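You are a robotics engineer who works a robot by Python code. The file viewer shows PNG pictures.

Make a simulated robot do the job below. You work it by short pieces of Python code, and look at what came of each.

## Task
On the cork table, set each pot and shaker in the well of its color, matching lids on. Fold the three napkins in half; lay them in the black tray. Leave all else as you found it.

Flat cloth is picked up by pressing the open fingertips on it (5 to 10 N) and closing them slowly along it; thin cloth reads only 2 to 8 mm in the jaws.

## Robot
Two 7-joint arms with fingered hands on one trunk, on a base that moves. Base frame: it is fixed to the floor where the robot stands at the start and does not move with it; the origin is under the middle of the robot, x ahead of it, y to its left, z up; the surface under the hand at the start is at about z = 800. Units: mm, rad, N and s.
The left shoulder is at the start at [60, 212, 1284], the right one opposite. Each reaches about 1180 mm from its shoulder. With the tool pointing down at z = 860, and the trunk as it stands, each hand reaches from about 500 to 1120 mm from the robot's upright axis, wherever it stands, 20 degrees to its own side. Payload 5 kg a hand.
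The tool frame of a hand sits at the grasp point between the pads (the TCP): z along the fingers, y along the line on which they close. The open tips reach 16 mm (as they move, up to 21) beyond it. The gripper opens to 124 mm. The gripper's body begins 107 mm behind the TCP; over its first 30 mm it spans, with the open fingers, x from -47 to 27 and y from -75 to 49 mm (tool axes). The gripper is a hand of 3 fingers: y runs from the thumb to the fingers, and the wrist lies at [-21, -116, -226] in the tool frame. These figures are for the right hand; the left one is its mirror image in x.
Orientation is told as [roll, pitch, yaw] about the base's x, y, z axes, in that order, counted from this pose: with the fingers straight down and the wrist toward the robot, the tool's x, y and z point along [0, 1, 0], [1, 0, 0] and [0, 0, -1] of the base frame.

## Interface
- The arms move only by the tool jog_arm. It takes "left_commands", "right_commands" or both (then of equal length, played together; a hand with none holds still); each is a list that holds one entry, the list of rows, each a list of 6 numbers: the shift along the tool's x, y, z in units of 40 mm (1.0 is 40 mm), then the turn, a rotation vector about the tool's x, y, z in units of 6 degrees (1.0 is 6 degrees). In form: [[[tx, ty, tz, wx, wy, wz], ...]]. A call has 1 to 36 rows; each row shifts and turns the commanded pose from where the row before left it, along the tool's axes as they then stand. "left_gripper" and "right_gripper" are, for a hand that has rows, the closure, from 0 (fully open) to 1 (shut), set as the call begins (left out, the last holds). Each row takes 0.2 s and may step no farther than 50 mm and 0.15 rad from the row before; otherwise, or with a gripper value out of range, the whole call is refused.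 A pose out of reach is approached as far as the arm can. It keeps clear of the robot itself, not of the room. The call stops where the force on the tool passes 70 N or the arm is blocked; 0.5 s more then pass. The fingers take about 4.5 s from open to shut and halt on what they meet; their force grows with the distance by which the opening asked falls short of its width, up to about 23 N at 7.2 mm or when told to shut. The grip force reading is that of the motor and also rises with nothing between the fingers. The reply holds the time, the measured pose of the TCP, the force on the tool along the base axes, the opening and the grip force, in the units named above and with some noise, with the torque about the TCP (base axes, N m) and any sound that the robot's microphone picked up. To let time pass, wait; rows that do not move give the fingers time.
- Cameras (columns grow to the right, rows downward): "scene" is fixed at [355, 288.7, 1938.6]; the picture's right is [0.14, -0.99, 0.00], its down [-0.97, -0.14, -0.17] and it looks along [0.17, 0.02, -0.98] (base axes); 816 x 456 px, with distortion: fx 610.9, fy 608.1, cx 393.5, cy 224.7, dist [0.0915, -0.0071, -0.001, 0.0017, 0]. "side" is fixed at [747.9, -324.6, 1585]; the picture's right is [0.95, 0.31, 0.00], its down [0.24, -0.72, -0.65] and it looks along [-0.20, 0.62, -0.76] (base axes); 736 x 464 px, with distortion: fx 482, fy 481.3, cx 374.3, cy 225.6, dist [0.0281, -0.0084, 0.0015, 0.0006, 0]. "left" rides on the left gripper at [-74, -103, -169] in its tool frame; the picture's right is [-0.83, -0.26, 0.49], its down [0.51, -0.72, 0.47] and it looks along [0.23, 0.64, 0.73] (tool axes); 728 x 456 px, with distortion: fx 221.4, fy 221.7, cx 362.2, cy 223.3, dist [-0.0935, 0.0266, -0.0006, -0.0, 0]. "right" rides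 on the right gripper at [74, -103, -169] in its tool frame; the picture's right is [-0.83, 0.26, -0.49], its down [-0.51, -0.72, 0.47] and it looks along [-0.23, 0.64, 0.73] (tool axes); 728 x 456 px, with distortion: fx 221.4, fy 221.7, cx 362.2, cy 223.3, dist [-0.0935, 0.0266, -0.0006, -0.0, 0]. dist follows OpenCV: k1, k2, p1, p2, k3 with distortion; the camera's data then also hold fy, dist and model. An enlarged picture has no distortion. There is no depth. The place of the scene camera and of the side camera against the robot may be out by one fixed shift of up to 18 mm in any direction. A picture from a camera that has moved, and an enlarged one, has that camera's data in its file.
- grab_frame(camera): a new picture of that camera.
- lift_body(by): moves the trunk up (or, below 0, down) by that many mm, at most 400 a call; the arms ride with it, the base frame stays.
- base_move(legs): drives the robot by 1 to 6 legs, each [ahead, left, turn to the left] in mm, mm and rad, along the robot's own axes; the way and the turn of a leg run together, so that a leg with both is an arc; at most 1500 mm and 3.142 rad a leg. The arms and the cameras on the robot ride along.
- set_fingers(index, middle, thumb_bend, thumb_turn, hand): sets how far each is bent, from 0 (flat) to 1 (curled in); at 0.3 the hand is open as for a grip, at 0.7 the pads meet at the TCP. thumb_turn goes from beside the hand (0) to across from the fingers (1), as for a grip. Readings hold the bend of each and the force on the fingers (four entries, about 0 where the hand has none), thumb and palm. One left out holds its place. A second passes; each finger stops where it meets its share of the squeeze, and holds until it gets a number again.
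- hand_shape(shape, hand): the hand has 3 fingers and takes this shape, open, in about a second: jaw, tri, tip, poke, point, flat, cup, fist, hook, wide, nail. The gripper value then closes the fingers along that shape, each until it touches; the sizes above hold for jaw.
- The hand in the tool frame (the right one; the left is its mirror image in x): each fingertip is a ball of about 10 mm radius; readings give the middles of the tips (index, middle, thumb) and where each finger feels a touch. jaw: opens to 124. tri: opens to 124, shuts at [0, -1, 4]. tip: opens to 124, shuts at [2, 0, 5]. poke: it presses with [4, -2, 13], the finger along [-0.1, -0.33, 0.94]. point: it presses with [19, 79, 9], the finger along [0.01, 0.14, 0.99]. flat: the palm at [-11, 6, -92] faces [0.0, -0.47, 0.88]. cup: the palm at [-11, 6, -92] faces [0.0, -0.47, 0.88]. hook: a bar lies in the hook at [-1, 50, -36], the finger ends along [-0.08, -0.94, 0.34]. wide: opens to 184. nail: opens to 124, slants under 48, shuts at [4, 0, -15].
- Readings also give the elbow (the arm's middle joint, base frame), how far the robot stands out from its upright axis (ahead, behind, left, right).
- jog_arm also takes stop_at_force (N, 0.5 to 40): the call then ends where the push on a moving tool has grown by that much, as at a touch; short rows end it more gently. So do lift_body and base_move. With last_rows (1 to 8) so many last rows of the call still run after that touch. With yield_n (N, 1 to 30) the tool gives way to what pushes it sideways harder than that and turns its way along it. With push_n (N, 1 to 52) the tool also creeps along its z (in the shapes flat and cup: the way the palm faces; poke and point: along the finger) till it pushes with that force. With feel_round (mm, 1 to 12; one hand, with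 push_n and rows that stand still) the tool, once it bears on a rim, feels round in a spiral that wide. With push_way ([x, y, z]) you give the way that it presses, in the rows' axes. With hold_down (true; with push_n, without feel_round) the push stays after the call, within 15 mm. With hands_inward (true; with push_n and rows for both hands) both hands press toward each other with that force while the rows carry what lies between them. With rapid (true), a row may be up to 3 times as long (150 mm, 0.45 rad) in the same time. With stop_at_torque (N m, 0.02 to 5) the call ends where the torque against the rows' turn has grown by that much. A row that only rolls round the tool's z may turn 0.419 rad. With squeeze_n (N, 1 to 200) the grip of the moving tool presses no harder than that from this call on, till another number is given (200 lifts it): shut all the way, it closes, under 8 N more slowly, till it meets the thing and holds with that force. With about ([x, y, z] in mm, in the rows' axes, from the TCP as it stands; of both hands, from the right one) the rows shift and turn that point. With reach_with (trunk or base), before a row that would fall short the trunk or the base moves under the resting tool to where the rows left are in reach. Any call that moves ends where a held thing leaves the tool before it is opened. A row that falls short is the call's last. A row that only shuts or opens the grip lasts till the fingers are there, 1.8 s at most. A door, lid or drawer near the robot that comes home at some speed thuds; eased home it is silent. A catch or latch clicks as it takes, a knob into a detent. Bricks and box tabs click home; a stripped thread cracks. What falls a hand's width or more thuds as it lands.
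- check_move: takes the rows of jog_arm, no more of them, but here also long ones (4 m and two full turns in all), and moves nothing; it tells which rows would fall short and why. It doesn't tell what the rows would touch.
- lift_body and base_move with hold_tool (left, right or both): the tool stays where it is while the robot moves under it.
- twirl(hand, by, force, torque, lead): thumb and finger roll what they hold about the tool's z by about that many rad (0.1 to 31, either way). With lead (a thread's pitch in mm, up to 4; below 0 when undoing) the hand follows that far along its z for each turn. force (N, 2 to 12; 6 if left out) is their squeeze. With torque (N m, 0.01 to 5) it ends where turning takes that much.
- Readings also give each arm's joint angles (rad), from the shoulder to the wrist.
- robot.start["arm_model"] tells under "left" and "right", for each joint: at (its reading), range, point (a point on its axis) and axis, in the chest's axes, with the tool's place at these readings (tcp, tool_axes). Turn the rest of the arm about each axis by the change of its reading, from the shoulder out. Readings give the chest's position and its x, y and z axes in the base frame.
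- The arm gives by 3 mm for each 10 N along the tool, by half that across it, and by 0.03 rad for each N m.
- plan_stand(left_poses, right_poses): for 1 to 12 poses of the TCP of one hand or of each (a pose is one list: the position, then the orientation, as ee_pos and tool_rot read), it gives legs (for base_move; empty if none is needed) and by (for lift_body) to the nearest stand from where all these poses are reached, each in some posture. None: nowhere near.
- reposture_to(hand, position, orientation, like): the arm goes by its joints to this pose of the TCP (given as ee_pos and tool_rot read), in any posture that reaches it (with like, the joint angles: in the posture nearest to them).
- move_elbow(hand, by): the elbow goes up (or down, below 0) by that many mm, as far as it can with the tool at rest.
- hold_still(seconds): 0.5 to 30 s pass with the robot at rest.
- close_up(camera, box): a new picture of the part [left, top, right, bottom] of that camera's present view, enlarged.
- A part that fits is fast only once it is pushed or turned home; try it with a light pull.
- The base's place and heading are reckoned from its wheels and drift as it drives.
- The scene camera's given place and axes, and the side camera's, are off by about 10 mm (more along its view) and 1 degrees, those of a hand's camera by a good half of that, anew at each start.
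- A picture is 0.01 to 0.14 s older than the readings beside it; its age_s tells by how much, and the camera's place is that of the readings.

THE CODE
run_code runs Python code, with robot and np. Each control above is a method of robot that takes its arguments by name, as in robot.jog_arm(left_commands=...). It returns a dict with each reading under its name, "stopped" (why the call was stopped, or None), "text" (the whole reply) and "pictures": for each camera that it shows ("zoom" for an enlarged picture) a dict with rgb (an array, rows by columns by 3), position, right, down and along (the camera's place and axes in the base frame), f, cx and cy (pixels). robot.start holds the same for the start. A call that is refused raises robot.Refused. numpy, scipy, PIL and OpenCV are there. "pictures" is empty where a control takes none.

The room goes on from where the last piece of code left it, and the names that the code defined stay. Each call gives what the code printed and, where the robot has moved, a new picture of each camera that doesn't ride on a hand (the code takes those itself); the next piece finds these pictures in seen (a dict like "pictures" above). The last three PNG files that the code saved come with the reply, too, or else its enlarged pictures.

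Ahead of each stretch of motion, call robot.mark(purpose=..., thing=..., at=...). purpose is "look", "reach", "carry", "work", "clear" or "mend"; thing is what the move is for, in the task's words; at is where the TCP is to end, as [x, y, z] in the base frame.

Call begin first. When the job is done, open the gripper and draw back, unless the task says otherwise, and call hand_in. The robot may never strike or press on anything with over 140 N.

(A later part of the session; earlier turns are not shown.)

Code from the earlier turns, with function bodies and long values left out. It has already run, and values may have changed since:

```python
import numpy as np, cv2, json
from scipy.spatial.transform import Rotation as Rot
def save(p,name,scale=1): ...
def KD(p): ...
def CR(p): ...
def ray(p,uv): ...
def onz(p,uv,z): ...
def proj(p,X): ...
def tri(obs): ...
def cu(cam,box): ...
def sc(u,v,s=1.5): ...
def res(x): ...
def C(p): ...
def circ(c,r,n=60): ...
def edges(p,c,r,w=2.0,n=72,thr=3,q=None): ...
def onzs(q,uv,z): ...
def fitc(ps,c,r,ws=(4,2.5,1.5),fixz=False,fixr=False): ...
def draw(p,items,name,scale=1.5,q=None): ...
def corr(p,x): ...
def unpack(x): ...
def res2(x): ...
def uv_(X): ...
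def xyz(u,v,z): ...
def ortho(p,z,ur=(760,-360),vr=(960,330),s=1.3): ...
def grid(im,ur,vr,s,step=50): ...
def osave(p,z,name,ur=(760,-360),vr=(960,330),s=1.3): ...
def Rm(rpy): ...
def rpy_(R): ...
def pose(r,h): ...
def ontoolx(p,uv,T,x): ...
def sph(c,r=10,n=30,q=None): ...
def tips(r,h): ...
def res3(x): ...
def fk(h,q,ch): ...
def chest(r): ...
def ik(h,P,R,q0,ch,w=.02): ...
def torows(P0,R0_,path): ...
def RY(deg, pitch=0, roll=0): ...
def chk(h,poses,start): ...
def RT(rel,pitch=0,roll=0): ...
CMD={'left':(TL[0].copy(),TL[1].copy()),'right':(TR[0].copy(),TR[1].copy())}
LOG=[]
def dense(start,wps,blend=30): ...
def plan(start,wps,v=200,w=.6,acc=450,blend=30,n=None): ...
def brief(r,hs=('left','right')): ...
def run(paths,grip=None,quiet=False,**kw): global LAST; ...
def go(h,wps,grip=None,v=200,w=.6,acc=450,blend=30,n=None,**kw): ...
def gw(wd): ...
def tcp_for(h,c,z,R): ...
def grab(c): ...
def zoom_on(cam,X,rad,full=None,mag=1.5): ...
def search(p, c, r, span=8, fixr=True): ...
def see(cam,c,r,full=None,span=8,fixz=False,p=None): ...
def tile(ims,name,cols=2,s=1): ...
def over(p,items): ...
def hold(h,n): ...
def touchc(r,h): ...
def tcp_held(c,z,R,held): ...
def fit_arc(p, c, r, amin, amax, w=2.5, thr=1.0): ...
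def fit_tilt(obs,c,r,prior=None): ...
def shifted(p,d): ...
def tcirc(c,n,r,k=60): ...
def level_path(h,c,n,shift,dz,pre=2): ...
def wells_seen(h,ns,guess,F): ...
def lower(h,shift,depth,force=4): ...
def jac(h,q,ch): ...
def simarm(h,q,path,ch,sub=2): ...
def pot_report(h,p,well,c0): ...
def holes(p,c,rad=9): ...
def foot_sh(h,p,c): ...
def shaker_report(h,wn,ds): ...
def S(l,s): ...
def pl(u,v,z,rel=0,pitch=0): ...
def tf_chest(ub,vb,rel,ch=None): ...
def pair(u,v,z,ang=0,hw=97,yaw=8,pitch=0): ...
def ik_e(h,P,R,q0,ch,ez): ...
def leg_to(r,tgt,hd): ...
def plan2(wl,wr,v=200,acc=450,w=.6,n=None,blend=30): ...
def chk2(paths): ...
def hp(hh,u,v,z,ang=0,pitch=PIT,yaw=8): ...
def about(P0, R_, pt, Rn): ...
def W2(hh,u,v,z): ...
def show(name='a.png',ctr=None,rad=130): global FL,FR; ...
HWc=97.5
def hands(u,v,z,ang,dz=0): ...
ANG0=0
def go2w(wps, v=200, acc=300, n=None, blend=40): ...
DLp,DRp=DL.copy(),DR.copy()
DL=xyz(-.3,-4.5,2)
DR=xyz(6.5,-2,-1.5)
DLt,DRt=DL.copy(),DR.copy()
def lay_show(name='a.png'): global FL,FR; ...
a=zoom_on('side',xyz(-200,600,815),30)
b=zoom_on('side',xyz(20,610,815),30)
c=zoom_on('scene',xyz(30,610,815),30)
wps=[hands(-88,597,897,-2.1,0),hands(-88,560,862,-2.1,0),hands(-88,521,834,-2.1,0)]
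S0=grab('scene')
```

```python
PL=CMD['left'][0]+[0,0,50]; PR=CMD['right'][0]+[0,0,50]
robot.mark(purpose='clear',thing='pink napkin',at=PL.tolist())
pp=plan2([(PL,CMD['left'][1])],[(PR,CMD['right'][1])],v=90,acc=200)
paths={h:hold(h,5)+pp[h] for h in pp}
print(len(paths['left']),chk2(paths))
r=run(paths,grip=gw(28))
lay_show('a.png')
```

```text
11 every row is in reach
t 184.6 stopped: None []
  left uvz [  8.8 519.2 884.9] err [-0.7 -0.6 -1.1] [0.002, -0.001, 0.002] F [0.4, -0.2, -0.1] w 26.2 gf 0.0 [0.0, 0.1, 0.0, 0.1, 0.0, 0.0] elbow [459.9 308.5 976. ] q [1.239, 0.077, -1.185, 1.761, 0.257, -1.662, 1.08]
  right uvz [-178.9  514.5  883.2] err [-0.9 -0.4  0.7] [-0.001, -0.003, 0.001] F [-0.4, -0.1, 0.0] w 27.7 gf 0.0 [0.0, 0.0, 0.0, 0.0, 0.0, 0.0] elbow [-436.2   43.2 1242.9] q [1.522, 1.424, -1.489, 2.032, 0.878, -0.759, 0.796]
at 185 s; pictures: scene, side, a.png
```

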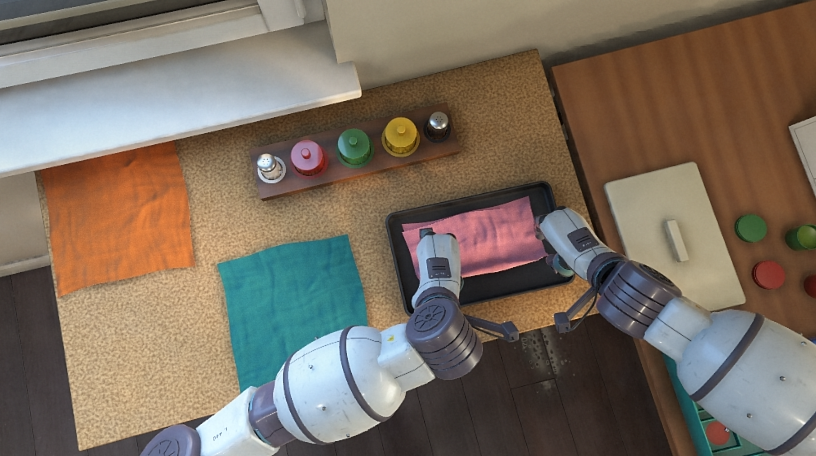

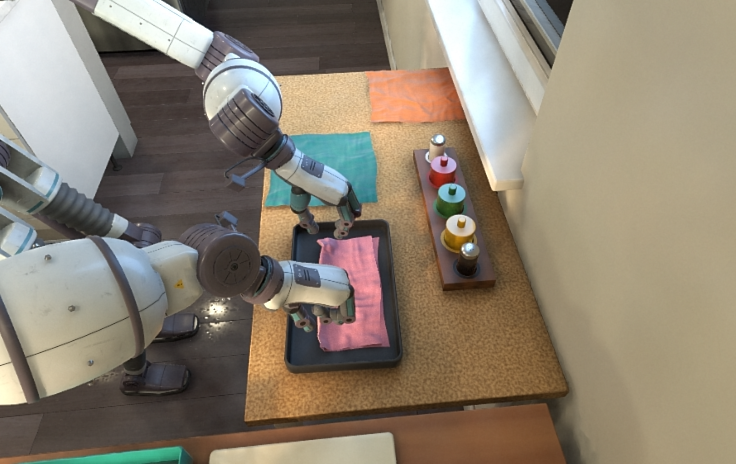

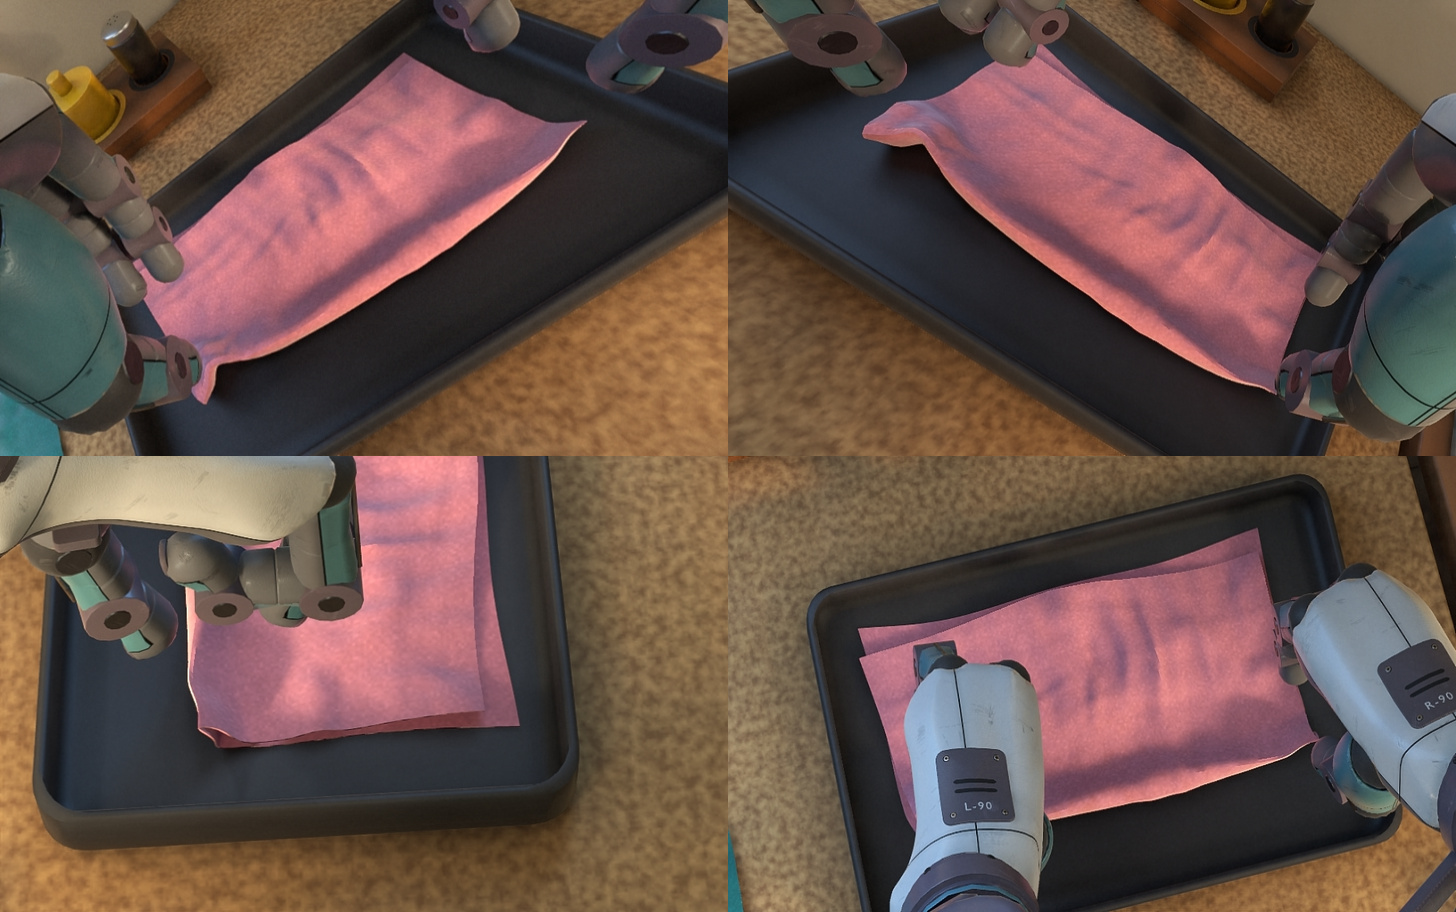

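```python
print(DLp,DRp,DLt,DRt, r['right_fingertips'], r['left_fingertips'])
DL=xyz(2.2,-6.8,-2); DR=xyz(8.5,-7,-1.5)
def tgt(hh,u,v,z,ang,pitch=0): return (W2(hh,u,v,z),hp(hh,0,0,0,ang=ang,pitch=pitch)[1])
angT=-1.1
TLh=tgt('left',370,517,868,angT); TRh=tgt('right',175,513,868,angT)
midL=(W2('left',150,518,892),TLh[1],80); midR=(W2('right',-40,514,892),TRh[1],80)
paths=plan2([midL,TLh],[midR,TRh],v=170,acc=300)
print(len(paths['left']),chk2(paths))
```

```text
[-9.4  0.3 -5. ] [-14.    4.9  -1.5] [-4. -2.  2.] [-4.4  5.2 -1.5] [[1.8, 23.8, 5.1], [-12.5, -4.7, -57.0], [-0.1, -24.9, 3.7]] [[-8.1, 23.9, 4.7], [16.3, 23.0, 5.2], [0.0, -25.8, 4.8]]
14 every row is in reach
at 185 s; pictures: scene, side
```

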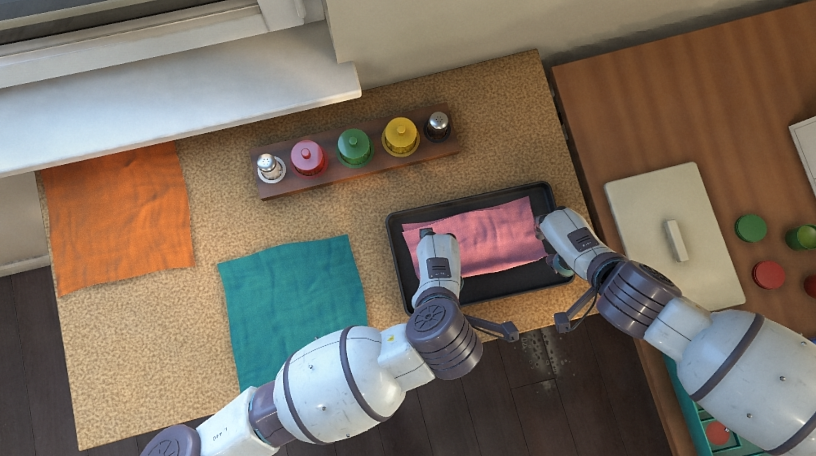

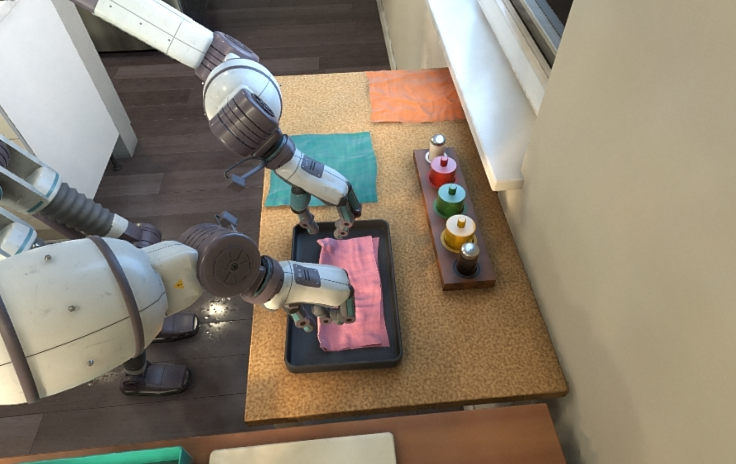

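```python
robot.mark(purpose='reach',thing='teal napkin',at=TLh[0].tolist())
r=robot.hand_shape(shape='tip',hand='left'); LAST=r
r=run(paths,grip=gw(46))
FL=grab('left');FR=grab('right')
ur=(460,80);vr=(700,340)
S1=grab('scene')
oL=grid(ortho(FL,804+DL[2],ur,vr,1.9),ur,vr,1.9); oR=grid(ortho(FR,804+DR[2],ur,vr,1.9),ur,vr,1.9)
save(np.hstack([oL,oR]),'o.png')
tile([FL['rgb'],FR['rgb']],'a.png')
print(r['left_fingertips'],r['right_fingertips'],uv_(r['chest position']))
```

```text
t 189.0 stopped: None []
  left uvz [371.8 509.5 865.3] err [-0.4 -0.6 -0.7] [-0.002, 0.001, 0.003] F [0.5, -0.2, 0.1] w 47.1 gf 0.1 [0.0, 0.1, 0.0, 0.0, 0.0, 0.0] elbow [ 783.3  169.4 1020.1] q [1.054, 0.815, -0.955, 2.159, 0.501, -1.379, 0.929]
  right uvz [183.4 505.4 867.7] err [-0.5 -0.3  1.2] [0.002, 0.002, -0.002] F [-0.4, 0.0, 0.0] w 43.3 gf 0.0 [0.0, 0.1, 0.0, 0.0, 0.1, 0.1] elbow [-277.4  275.  1125. ] q [1.511, 0.778, -1.506, 2.15, 0.532, -1.349, 1.34]
[[-1.4, 33.6, 5.0], [12.7, -4.2, -56.0], [-0.3, -34.1, 2.7]] [[0.1, 32.5, 4.3], [-12.5, -4.7, -57.0], [-0.1, -33.4, 4.2]] [ 242.6  -75.  1292.8]
at 189 s; pictures: scene, side, o.png, a.png
```

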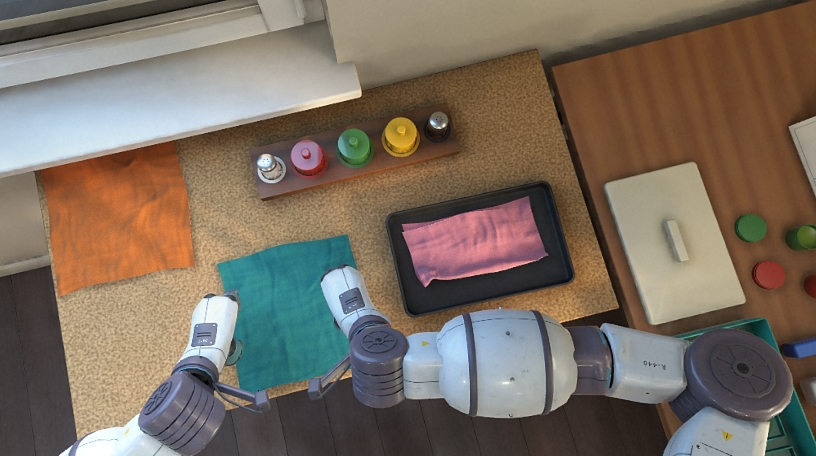

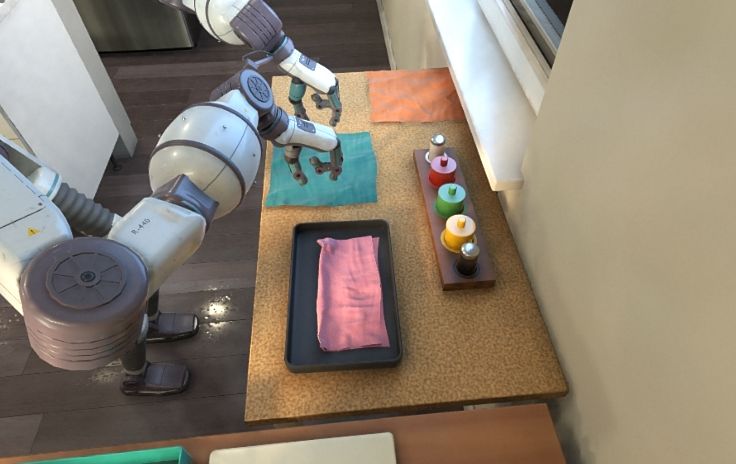

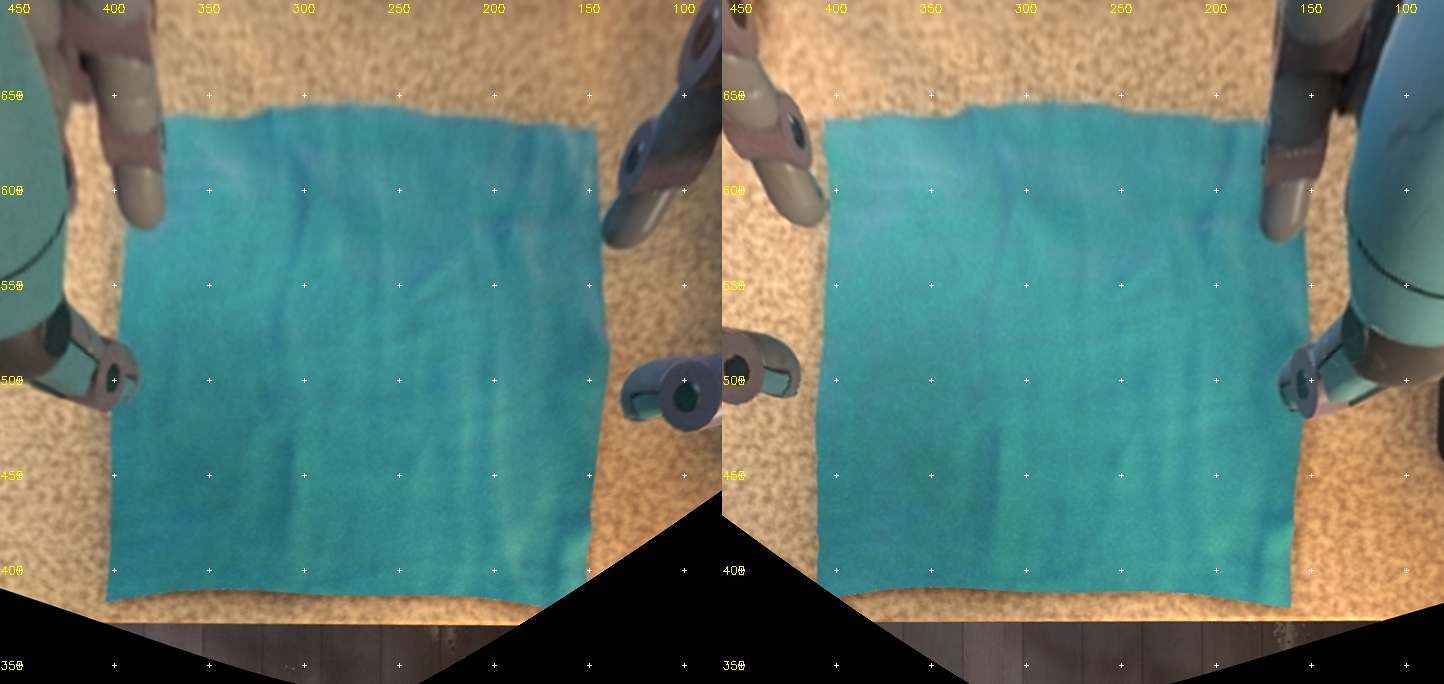

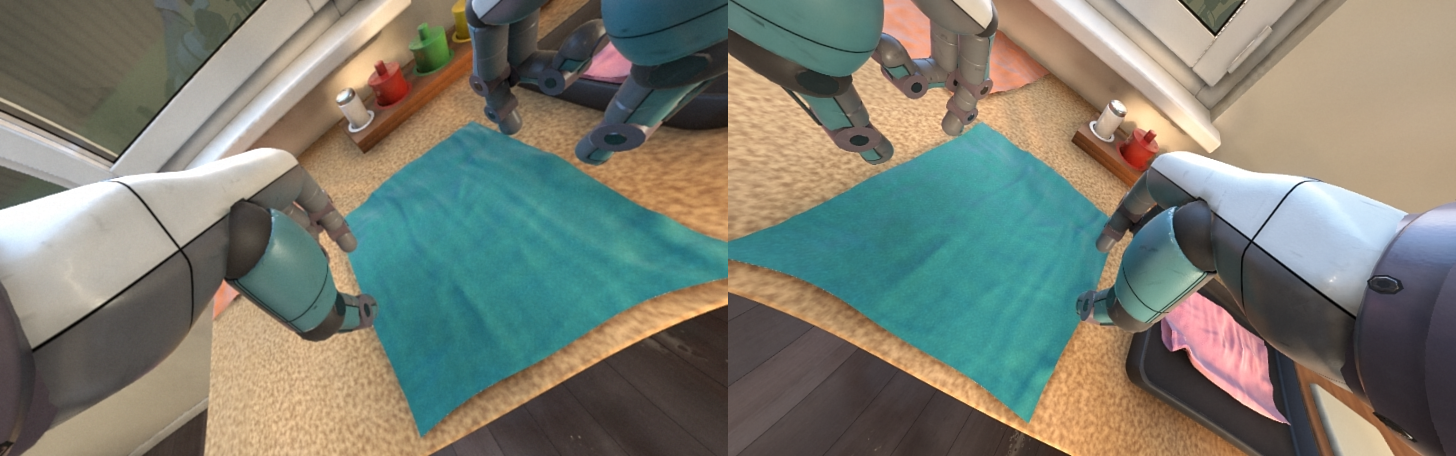

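```python
TL=hp('left',371,509.5,822,ang=angT,pitch=0); TR=hp('right',180,506,823,ang=angT,pitch=0)
robot.mark(purpose='reach',thing='teal napkin',at=(TL[0]-[0,0,7]).tolist())
r=run(plan2([TL],[TR],v=80,acc=200))
r=run({h:hold(h,6) for h in CMD},push_n=7)
print(r['left_fingertips'],r['right_fingertips'],r['left_torque'],r['right_torque'])
print([l for l in r['text'].splitlines() if 'touch' in l or 'push' in l])
```

```text
t 190.3 stopped: None []
  left uvz [371.4 508.7 821.7] err [-0.9  0.1 -0.3] [-0.003, 0.003, 0.003] F [0.5, -0.4, 0.1] w 47.1 gf 0.1 [0.0, 0.1, 0.1, 0.1, 0.0, 0.1] elbow [ 779.   156.9 1005. ] q [0.997, 0.803, -0.976, 2.112, 0.436, -1.312, 0.93]
  right uvz [179.8 505.5 823. ] err [-0.4 -0.4  0. ] [0.004, 0.003, -0.002] F [-0.5, -0.1, 0.0] w 43.3 gf 0.1 [0.0, 0.0, 0.0, 0.0, 0.1, 0.0] elbow [-276.5  265.7 1106.2] q [1.456, 0.775, -1.536, 2.101, 0.461, -1.29, 1.353]
t 192.0 stopped: None []
  left uvz [370.5 509.4 813.5] err [ 0.1 -0.5 -8.5] [-0.002, -0.003, 0.003] F [0.2, 0.3, 8.4] w 46.7 gf 0.0 [0.6, 0.0, 0.0, 0.0, 6.1, 0.1] elbow [ 776.9  153.8 1001.2] q [0.986, 0.798, -0.979, 2.098, 0.421, -1.295, 0.93]
  right uvz [180.2 505.9 816.8] err [-0.2  0.2 -6.2] [-0.001, -0.006, -0.002] F [-0.3, -1.1, 7.9] w 45.2 gf 0.1 [4.7, 0.1, 0.1, 0.0, 0.4, 0.0] elbow [-274.7  265.7 1101.9] q [1.443, 0.77, -1.539, 2.093, 0.442, -1.288, 1.353]
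[[-1.4, 33.6, 5.0], [12.7, -4.2, -56.0], [-0.7, -33.8, 4.2]] [[0.1, 32.5, 4.3], [-12.5, -4.7, -57.0], [-0.1, -33.4, 4.2]] [-0.06, 0.24, 0.03] [0.04, -0.17, -0.02]
['left_touch: [[-3.7, 36.2, 17.2], -, [-5.1, -38.5, 16.5]]', 'right_touch: [[4.3, 34.6, 17.0], -, [5.5, -38.3, 15.5]]']
at 192 s; pictures: scene, side
```

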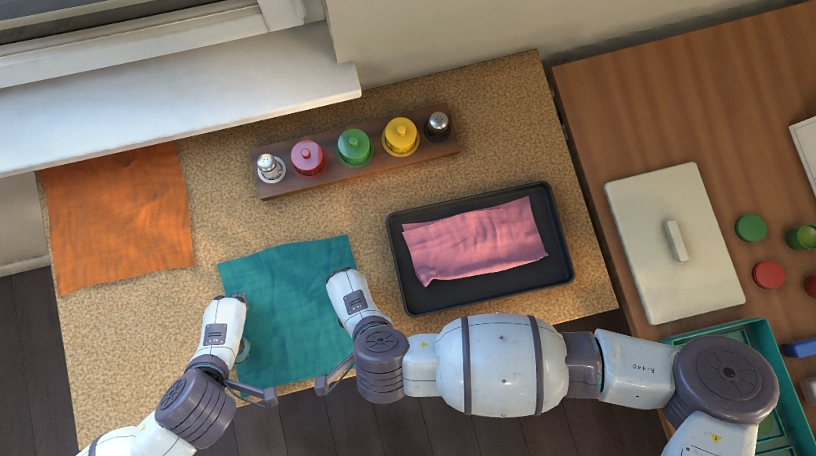

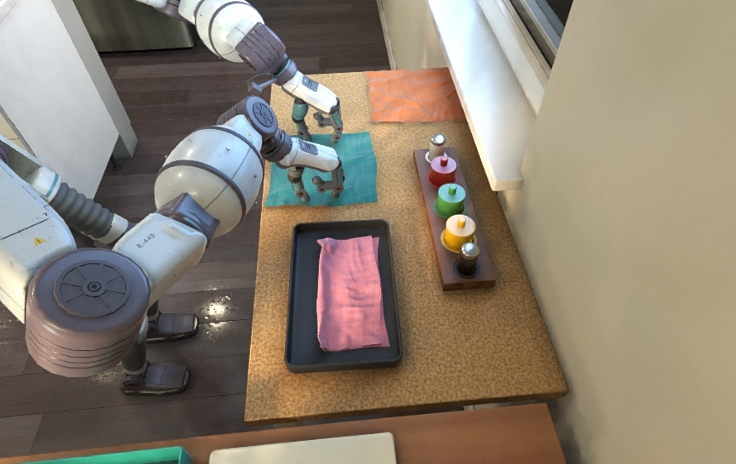

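```python
rows=[]
for q in LOG:
    for h in ('left','right'):
        if q.get(h+'_shape')=='tip':
            f=np.array(q[h+'_fingertips']); rows.append((h,q['t'],q[h+'_grip_width'],f[0,1],f[0,2],f[2,1],f[2,2],q[h+'_gripper_force']))
last=None
for x in sorted(rows,key=lambda x:(x[0],x[2])):
    if last is None or x[2:7]!=last[2:7]: print(x)
    last=x
R0=RT(0,0);R1=RT(0,1)
print('index tip z change for pitch +1:',(R1@[0,34,16]-R0@[0,34,16]))
```

```text
('left', 192.0, 46.7, np.float64(33.6), np.float64(5.0), np.float64(-33.8), np.float64(4.2), 0.0)
('left', 189.0, 47.1, np.float64(33.6), np.float64(5.0), np.float64(-34.1), np.float64(2.7), 0.1)
('right', 166.4, 0.0, np.float64(8.7), np.float64(6.5), np.float64(-9.3), np.float64(4.6), 12.7)
('right', 114.6, 12.9, np.float64(10.4), np.float64(5.3), np.float64(-20.6), np.float64(3.2), 7.5)
('right', 121.1, 13.3, np.float64(10.4), np.float64(5.3), np.float64(-20.3), np.float64(3.3), 8.0)
('right', 184.6, 27.7, np.float64(23.8), np.float64(5.1), np.float64(-24.9), np.float64(3.7), 0.0)
('right', 125.6, 29.6, np.float64(24.1), np.float64(5.2), np.float64(-26.3), np.float64(3.6), 0.0)
('right', 110.8, 30.4, np.float64(23.4), np.float64(5.3), np.float64(-24.1), np.float64(2.6), 0.0)
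('right', 163.3, 31.2, np.float64(25.6), np.float64(4.7), np.float64(-28.0), np.float64(3.8), 0.2)
('right', 122.8, 31.9, np.float64(24.1), np.float64(5.2), np.float64(-27.5), np.float64(3.4), 0.0)
('right', 189.0, 43.3, np.float64(32.5), np.float64(4.3), np.float64(-33.4), np.float64(4.2), 0.0)
('right', 192.0, 45.2, np.float64(32.5), np.float64(4.3), np.float64(-33.4), np.float64(4.2), 0.1)
index tip z change for pitch +1: [-7.5 11.3  0.5]
at 192 s; pictures: none, as the robot has not moved
```

```python
R0=np.array([[0,1,0],[1,0,0],[0,0,-1.]])
for h in CMD: print(h,Rot.from_matrix(pose(r,h)[1]@CMD[h][1].T).as_rotvec().round(4).tolist())
print('pitch +1 moves index tip by',np.round(uv_((RT(0,1)-RT(0,0))@[0,34,16]),2).tolist())
print(np.allclose(hp('left',0,0,0,ang=angT,pitch=0)[1],CMD['left'][1]),np.allclose(hp('right',0,0,0,ang=angT,pitch=0)[1],CMD['right'][1]))
```

```text
left [-0.0024, -0.0027, 0.0031]
right [-0.001, -0.0063, -0.0022]
pitch +1 moves index tip by [-0.0, 0.27, 0.6]
True True
at 192 s; pictures: none, as the robot has not moved
```

```python
def pinch_paths(p0,p1,ang,n=13,nr=8):
    out={}
    for h in ('left','right'):
        P_,R_=CMD[h]; out[h]=[]
        for k in range(n):
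            pt=p0[h]+(p1[h]-p0[h])*min(1,k/nr)
            out[h].append(about(P_,R_,np.array([0,0,16.]),hp(h,0,0,0,ang=ang,pitch=pt)[1]))
    return out
robot.mark(purpose='work',thing='teal napkin',at=CMD['left'][0].tolist())
r=run(pinch_paths({'left':-.3,'right':.5},{'left':1.5,'right':2.4},angT),grip=1,push_n=7,squeeze_n=12)
print(r['left_fingertips'],r['right_fingertips'],r['left_torque'],r['right_torque'])
print([l for l in r['text'].splitlines() if 'touch' in l or 'push' in l])
def pinch_show(name='a.png'):
    global FL,FR
    FL=grab('left');FR=grab('right')
    cl=pose(LAST,'left')[0]-[0,0,8]; cr=pose(LAST,'right')[0]-[0,0,8]
    tile([zoom_on('left',cl,35,FL)['rgb'],zoom_on('right',cr,35,FR)['rgb'],zoom_on('right',cl,35,FR)['rgb'],zoom_on('left',cr,35,FL)['rgb']],name)
pinch_show('a.png')
oL=grid(ortho(FL,804+DL[2],ur,vr,1.9),ur,vr,1.9); oR=grid(ortho(FR,804+DR[2],ur,vr,1.9),ur,vr,1.9)
save(np.hstack([oL,oR]),'o.png')
```

```text
t 195.1 stopped: None []
  left uvz [370.9 507.5 815. ] err [-1.5 -0.2  1.5] [-0.005, 0.002, 0.005] F [-2.4, -1.9, 5.4] w 0.0 gf 12.5 [0.1, 0.0, 0.0, 0.0, 0.1, 0.1] elbow [779.9 149.4 999.9] q [0.974, 0.805, -0.977, 2.112, 0.394, -1.286, 0.941]
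  right uvz [180.2 503.1 817.5] err [-2.  -0.8  0.7] [0.001, 0.007, -0.0] F [-3.5, -1.1, 8.9] w 4.2 gf 1.2 [0.1, 0.0, 0.0, 0.0, 4.1, 0.0] elbow [-277.3  259.9 1098.1] q [1.428, 0.778, -1.538, 2.11, 0.391, -1.283, 1.372]
[[-5.2, 2.2, 3.9], [13.5, -5.1, -60.1], [0.2, -11.6, 5.1]] [[4.9, 1.3, 3.1], [-11.9, -4.1, -58.4], [0.1, -19.1, 3.6]] [0.03, 0.11, 0.05] [-0.07, 0.13, -0.03]
['right_touch: [-, -, [5.0, -23.3, 16.7]]']
at 195 s; pictures: scene, side, a.png, o.png
```

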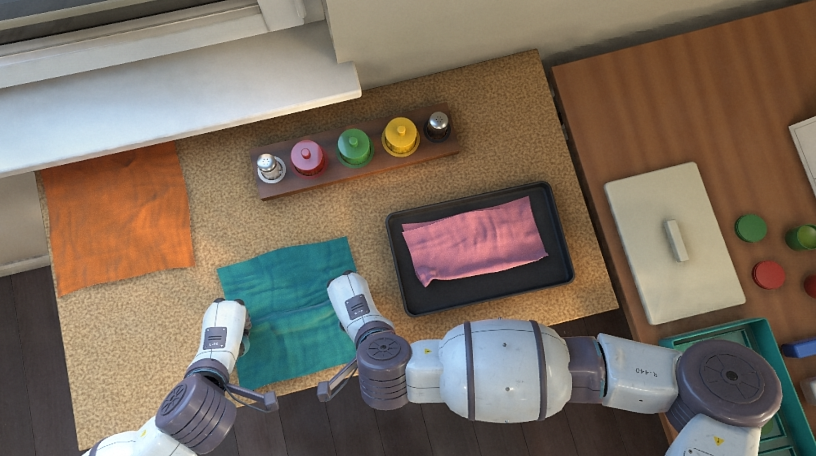

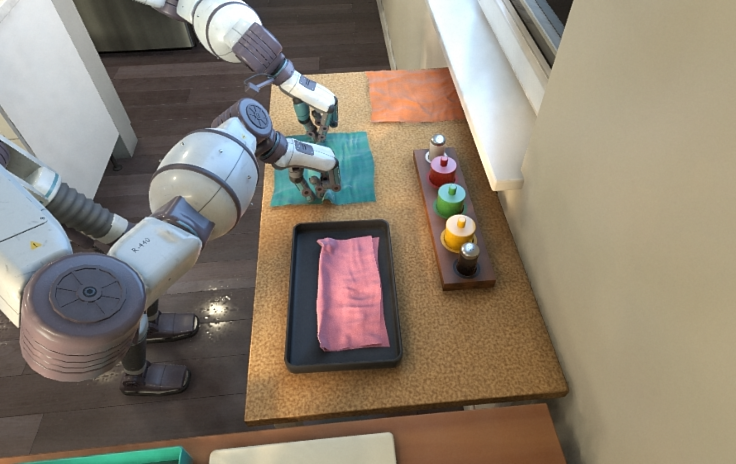

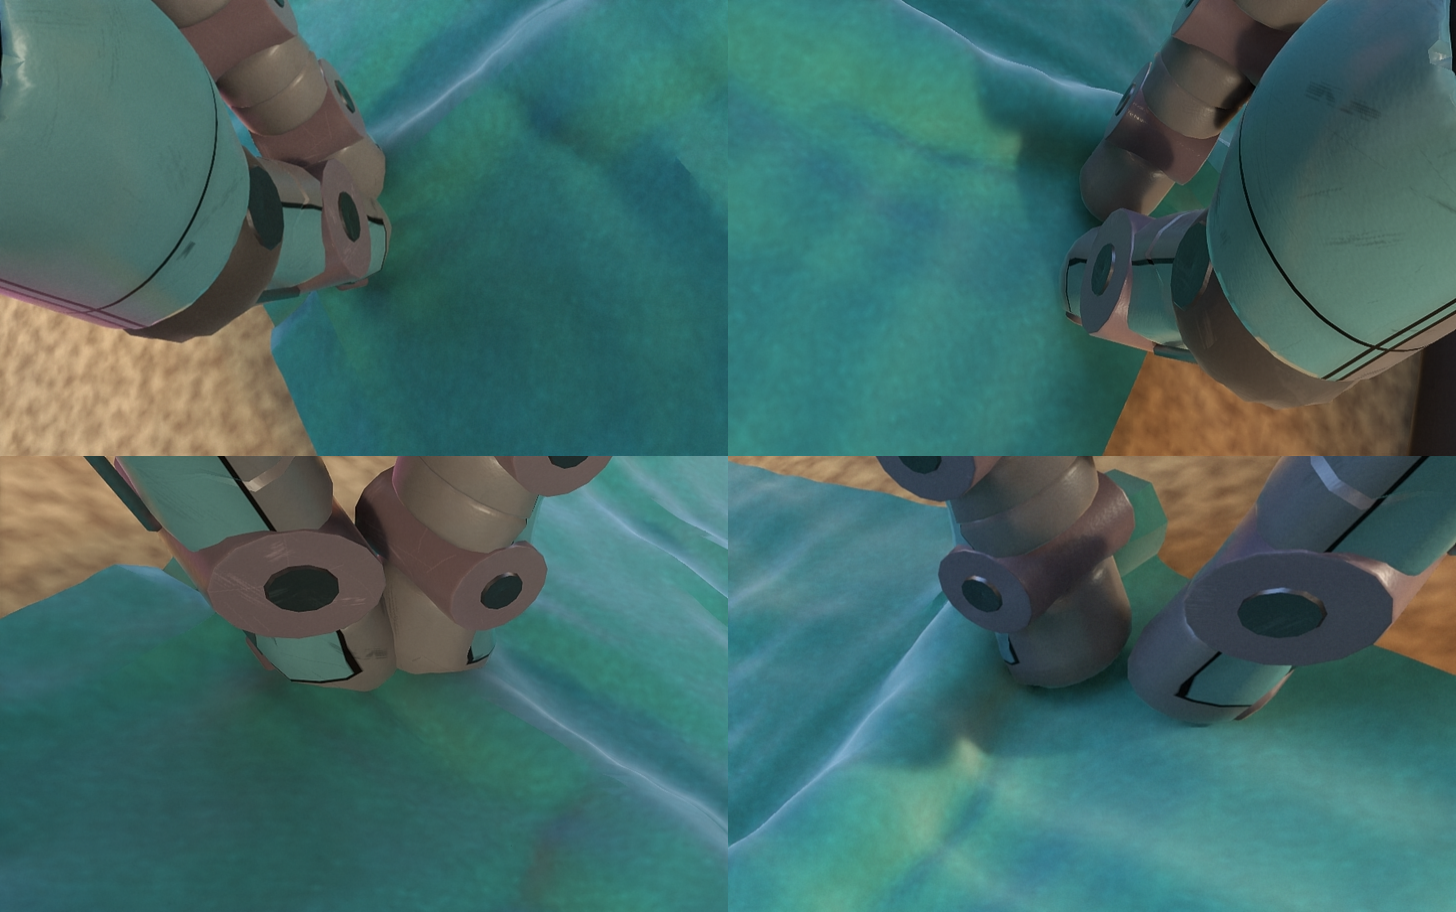

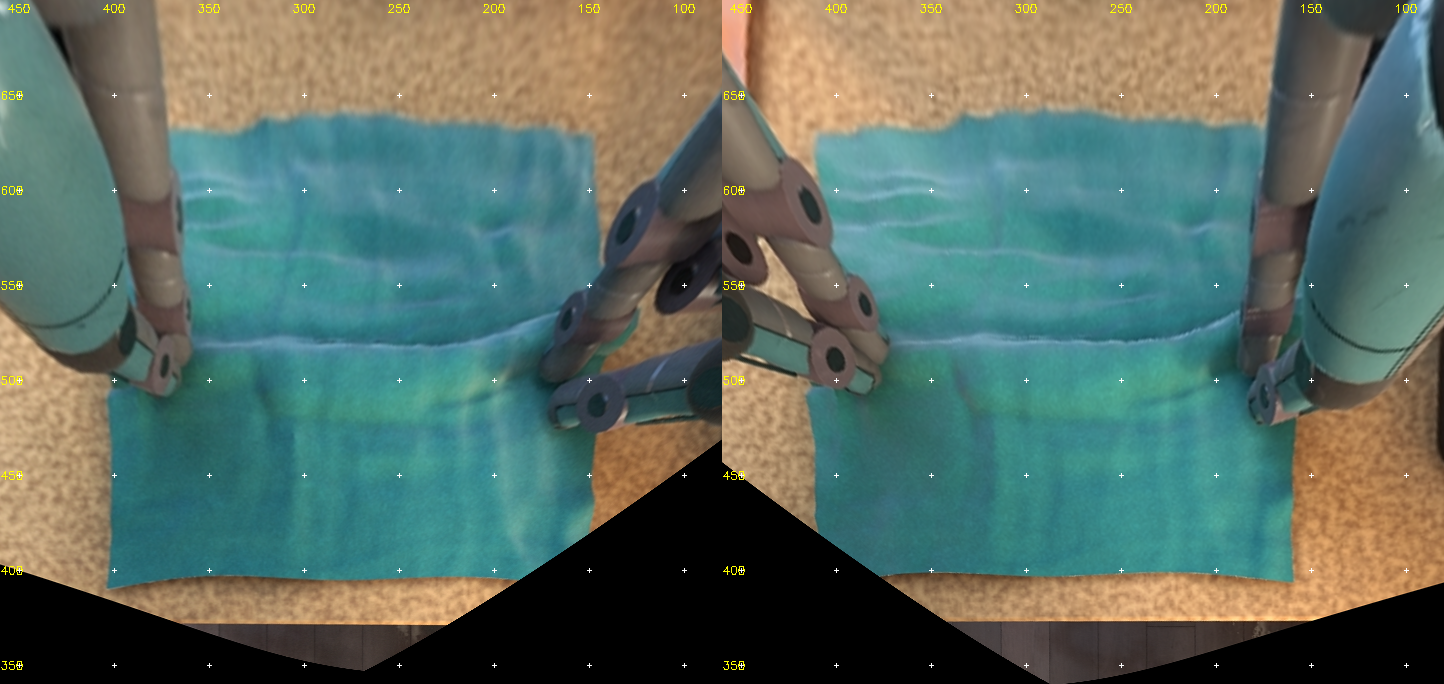

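```python
PL=CMD['left'][0]+[0,0,20]; PR=CMD['right'][0]+[0,0,24]
robot.mark(purpose='carry',thing='teal napkin',at=PL.tolist())
r=run(plan2([(PL,hp('left',0,0,0,ang=angT,pitch=0)[1])],[(PR,hp('right',0,0,0,ang=angT,pitch=0)[1])],v=35,acc=150))
print(r['left_fingertips'],r['right_fingertips'])
pinch_show('a.png')
oL=grid(ortho(FL,804+DL[2],ur,vr,1.9),ur,vr,1.9); oR=grid(ortho(FR,804+DR[2],ur,vr,1.9),ur,vr,1.9)
save(np.hstack([oL,oR]),'o.png')
show('b.png',ctr=xyz(275,510,820))
```

```text
t 196.8 stopped: None []
  left uvz [371.  508.7 831.8] err [ 1.1  0.5 -3.2] [0.002, -0.001, -0.001] F [0.6, -0.3, 0.0] w 0.0 gf 3.1 [0.0, 0.0, 0.1, 0.0, 0.0, 0.0] elbow [ 779.5  158.  1006.1] q [1.002, 0.803, -0.963, 2.126, 0.442, -1.328, 0.922]
  right uvz [179.4 504.8 838. ] err [ 1.9 -0.1 -3.5] [-0.002, -0.004, -0.0] F [-0.2, -0.1, 0.0] w 0.0 gf 3.2 [0.0, 0.0, 0.0, 0.0, 0.1, 0.0] elbow [-277.1  266.7 1108.9] q [1.459, 0.778, -1.513, 2.122, 0.473, -1.319, 1.337]
[[-2.8, 7.5, 6.8], [11.9, -4.8, -63.7], [0.8, -10.5, 4.5]] [[4.7, 3.5, 5.0], [-12.1, -2.5, -71.5], [-0.1, -14.0, 2.7]]
at 199 s; pictures: scene, side, a.png, o.png, b.png
```

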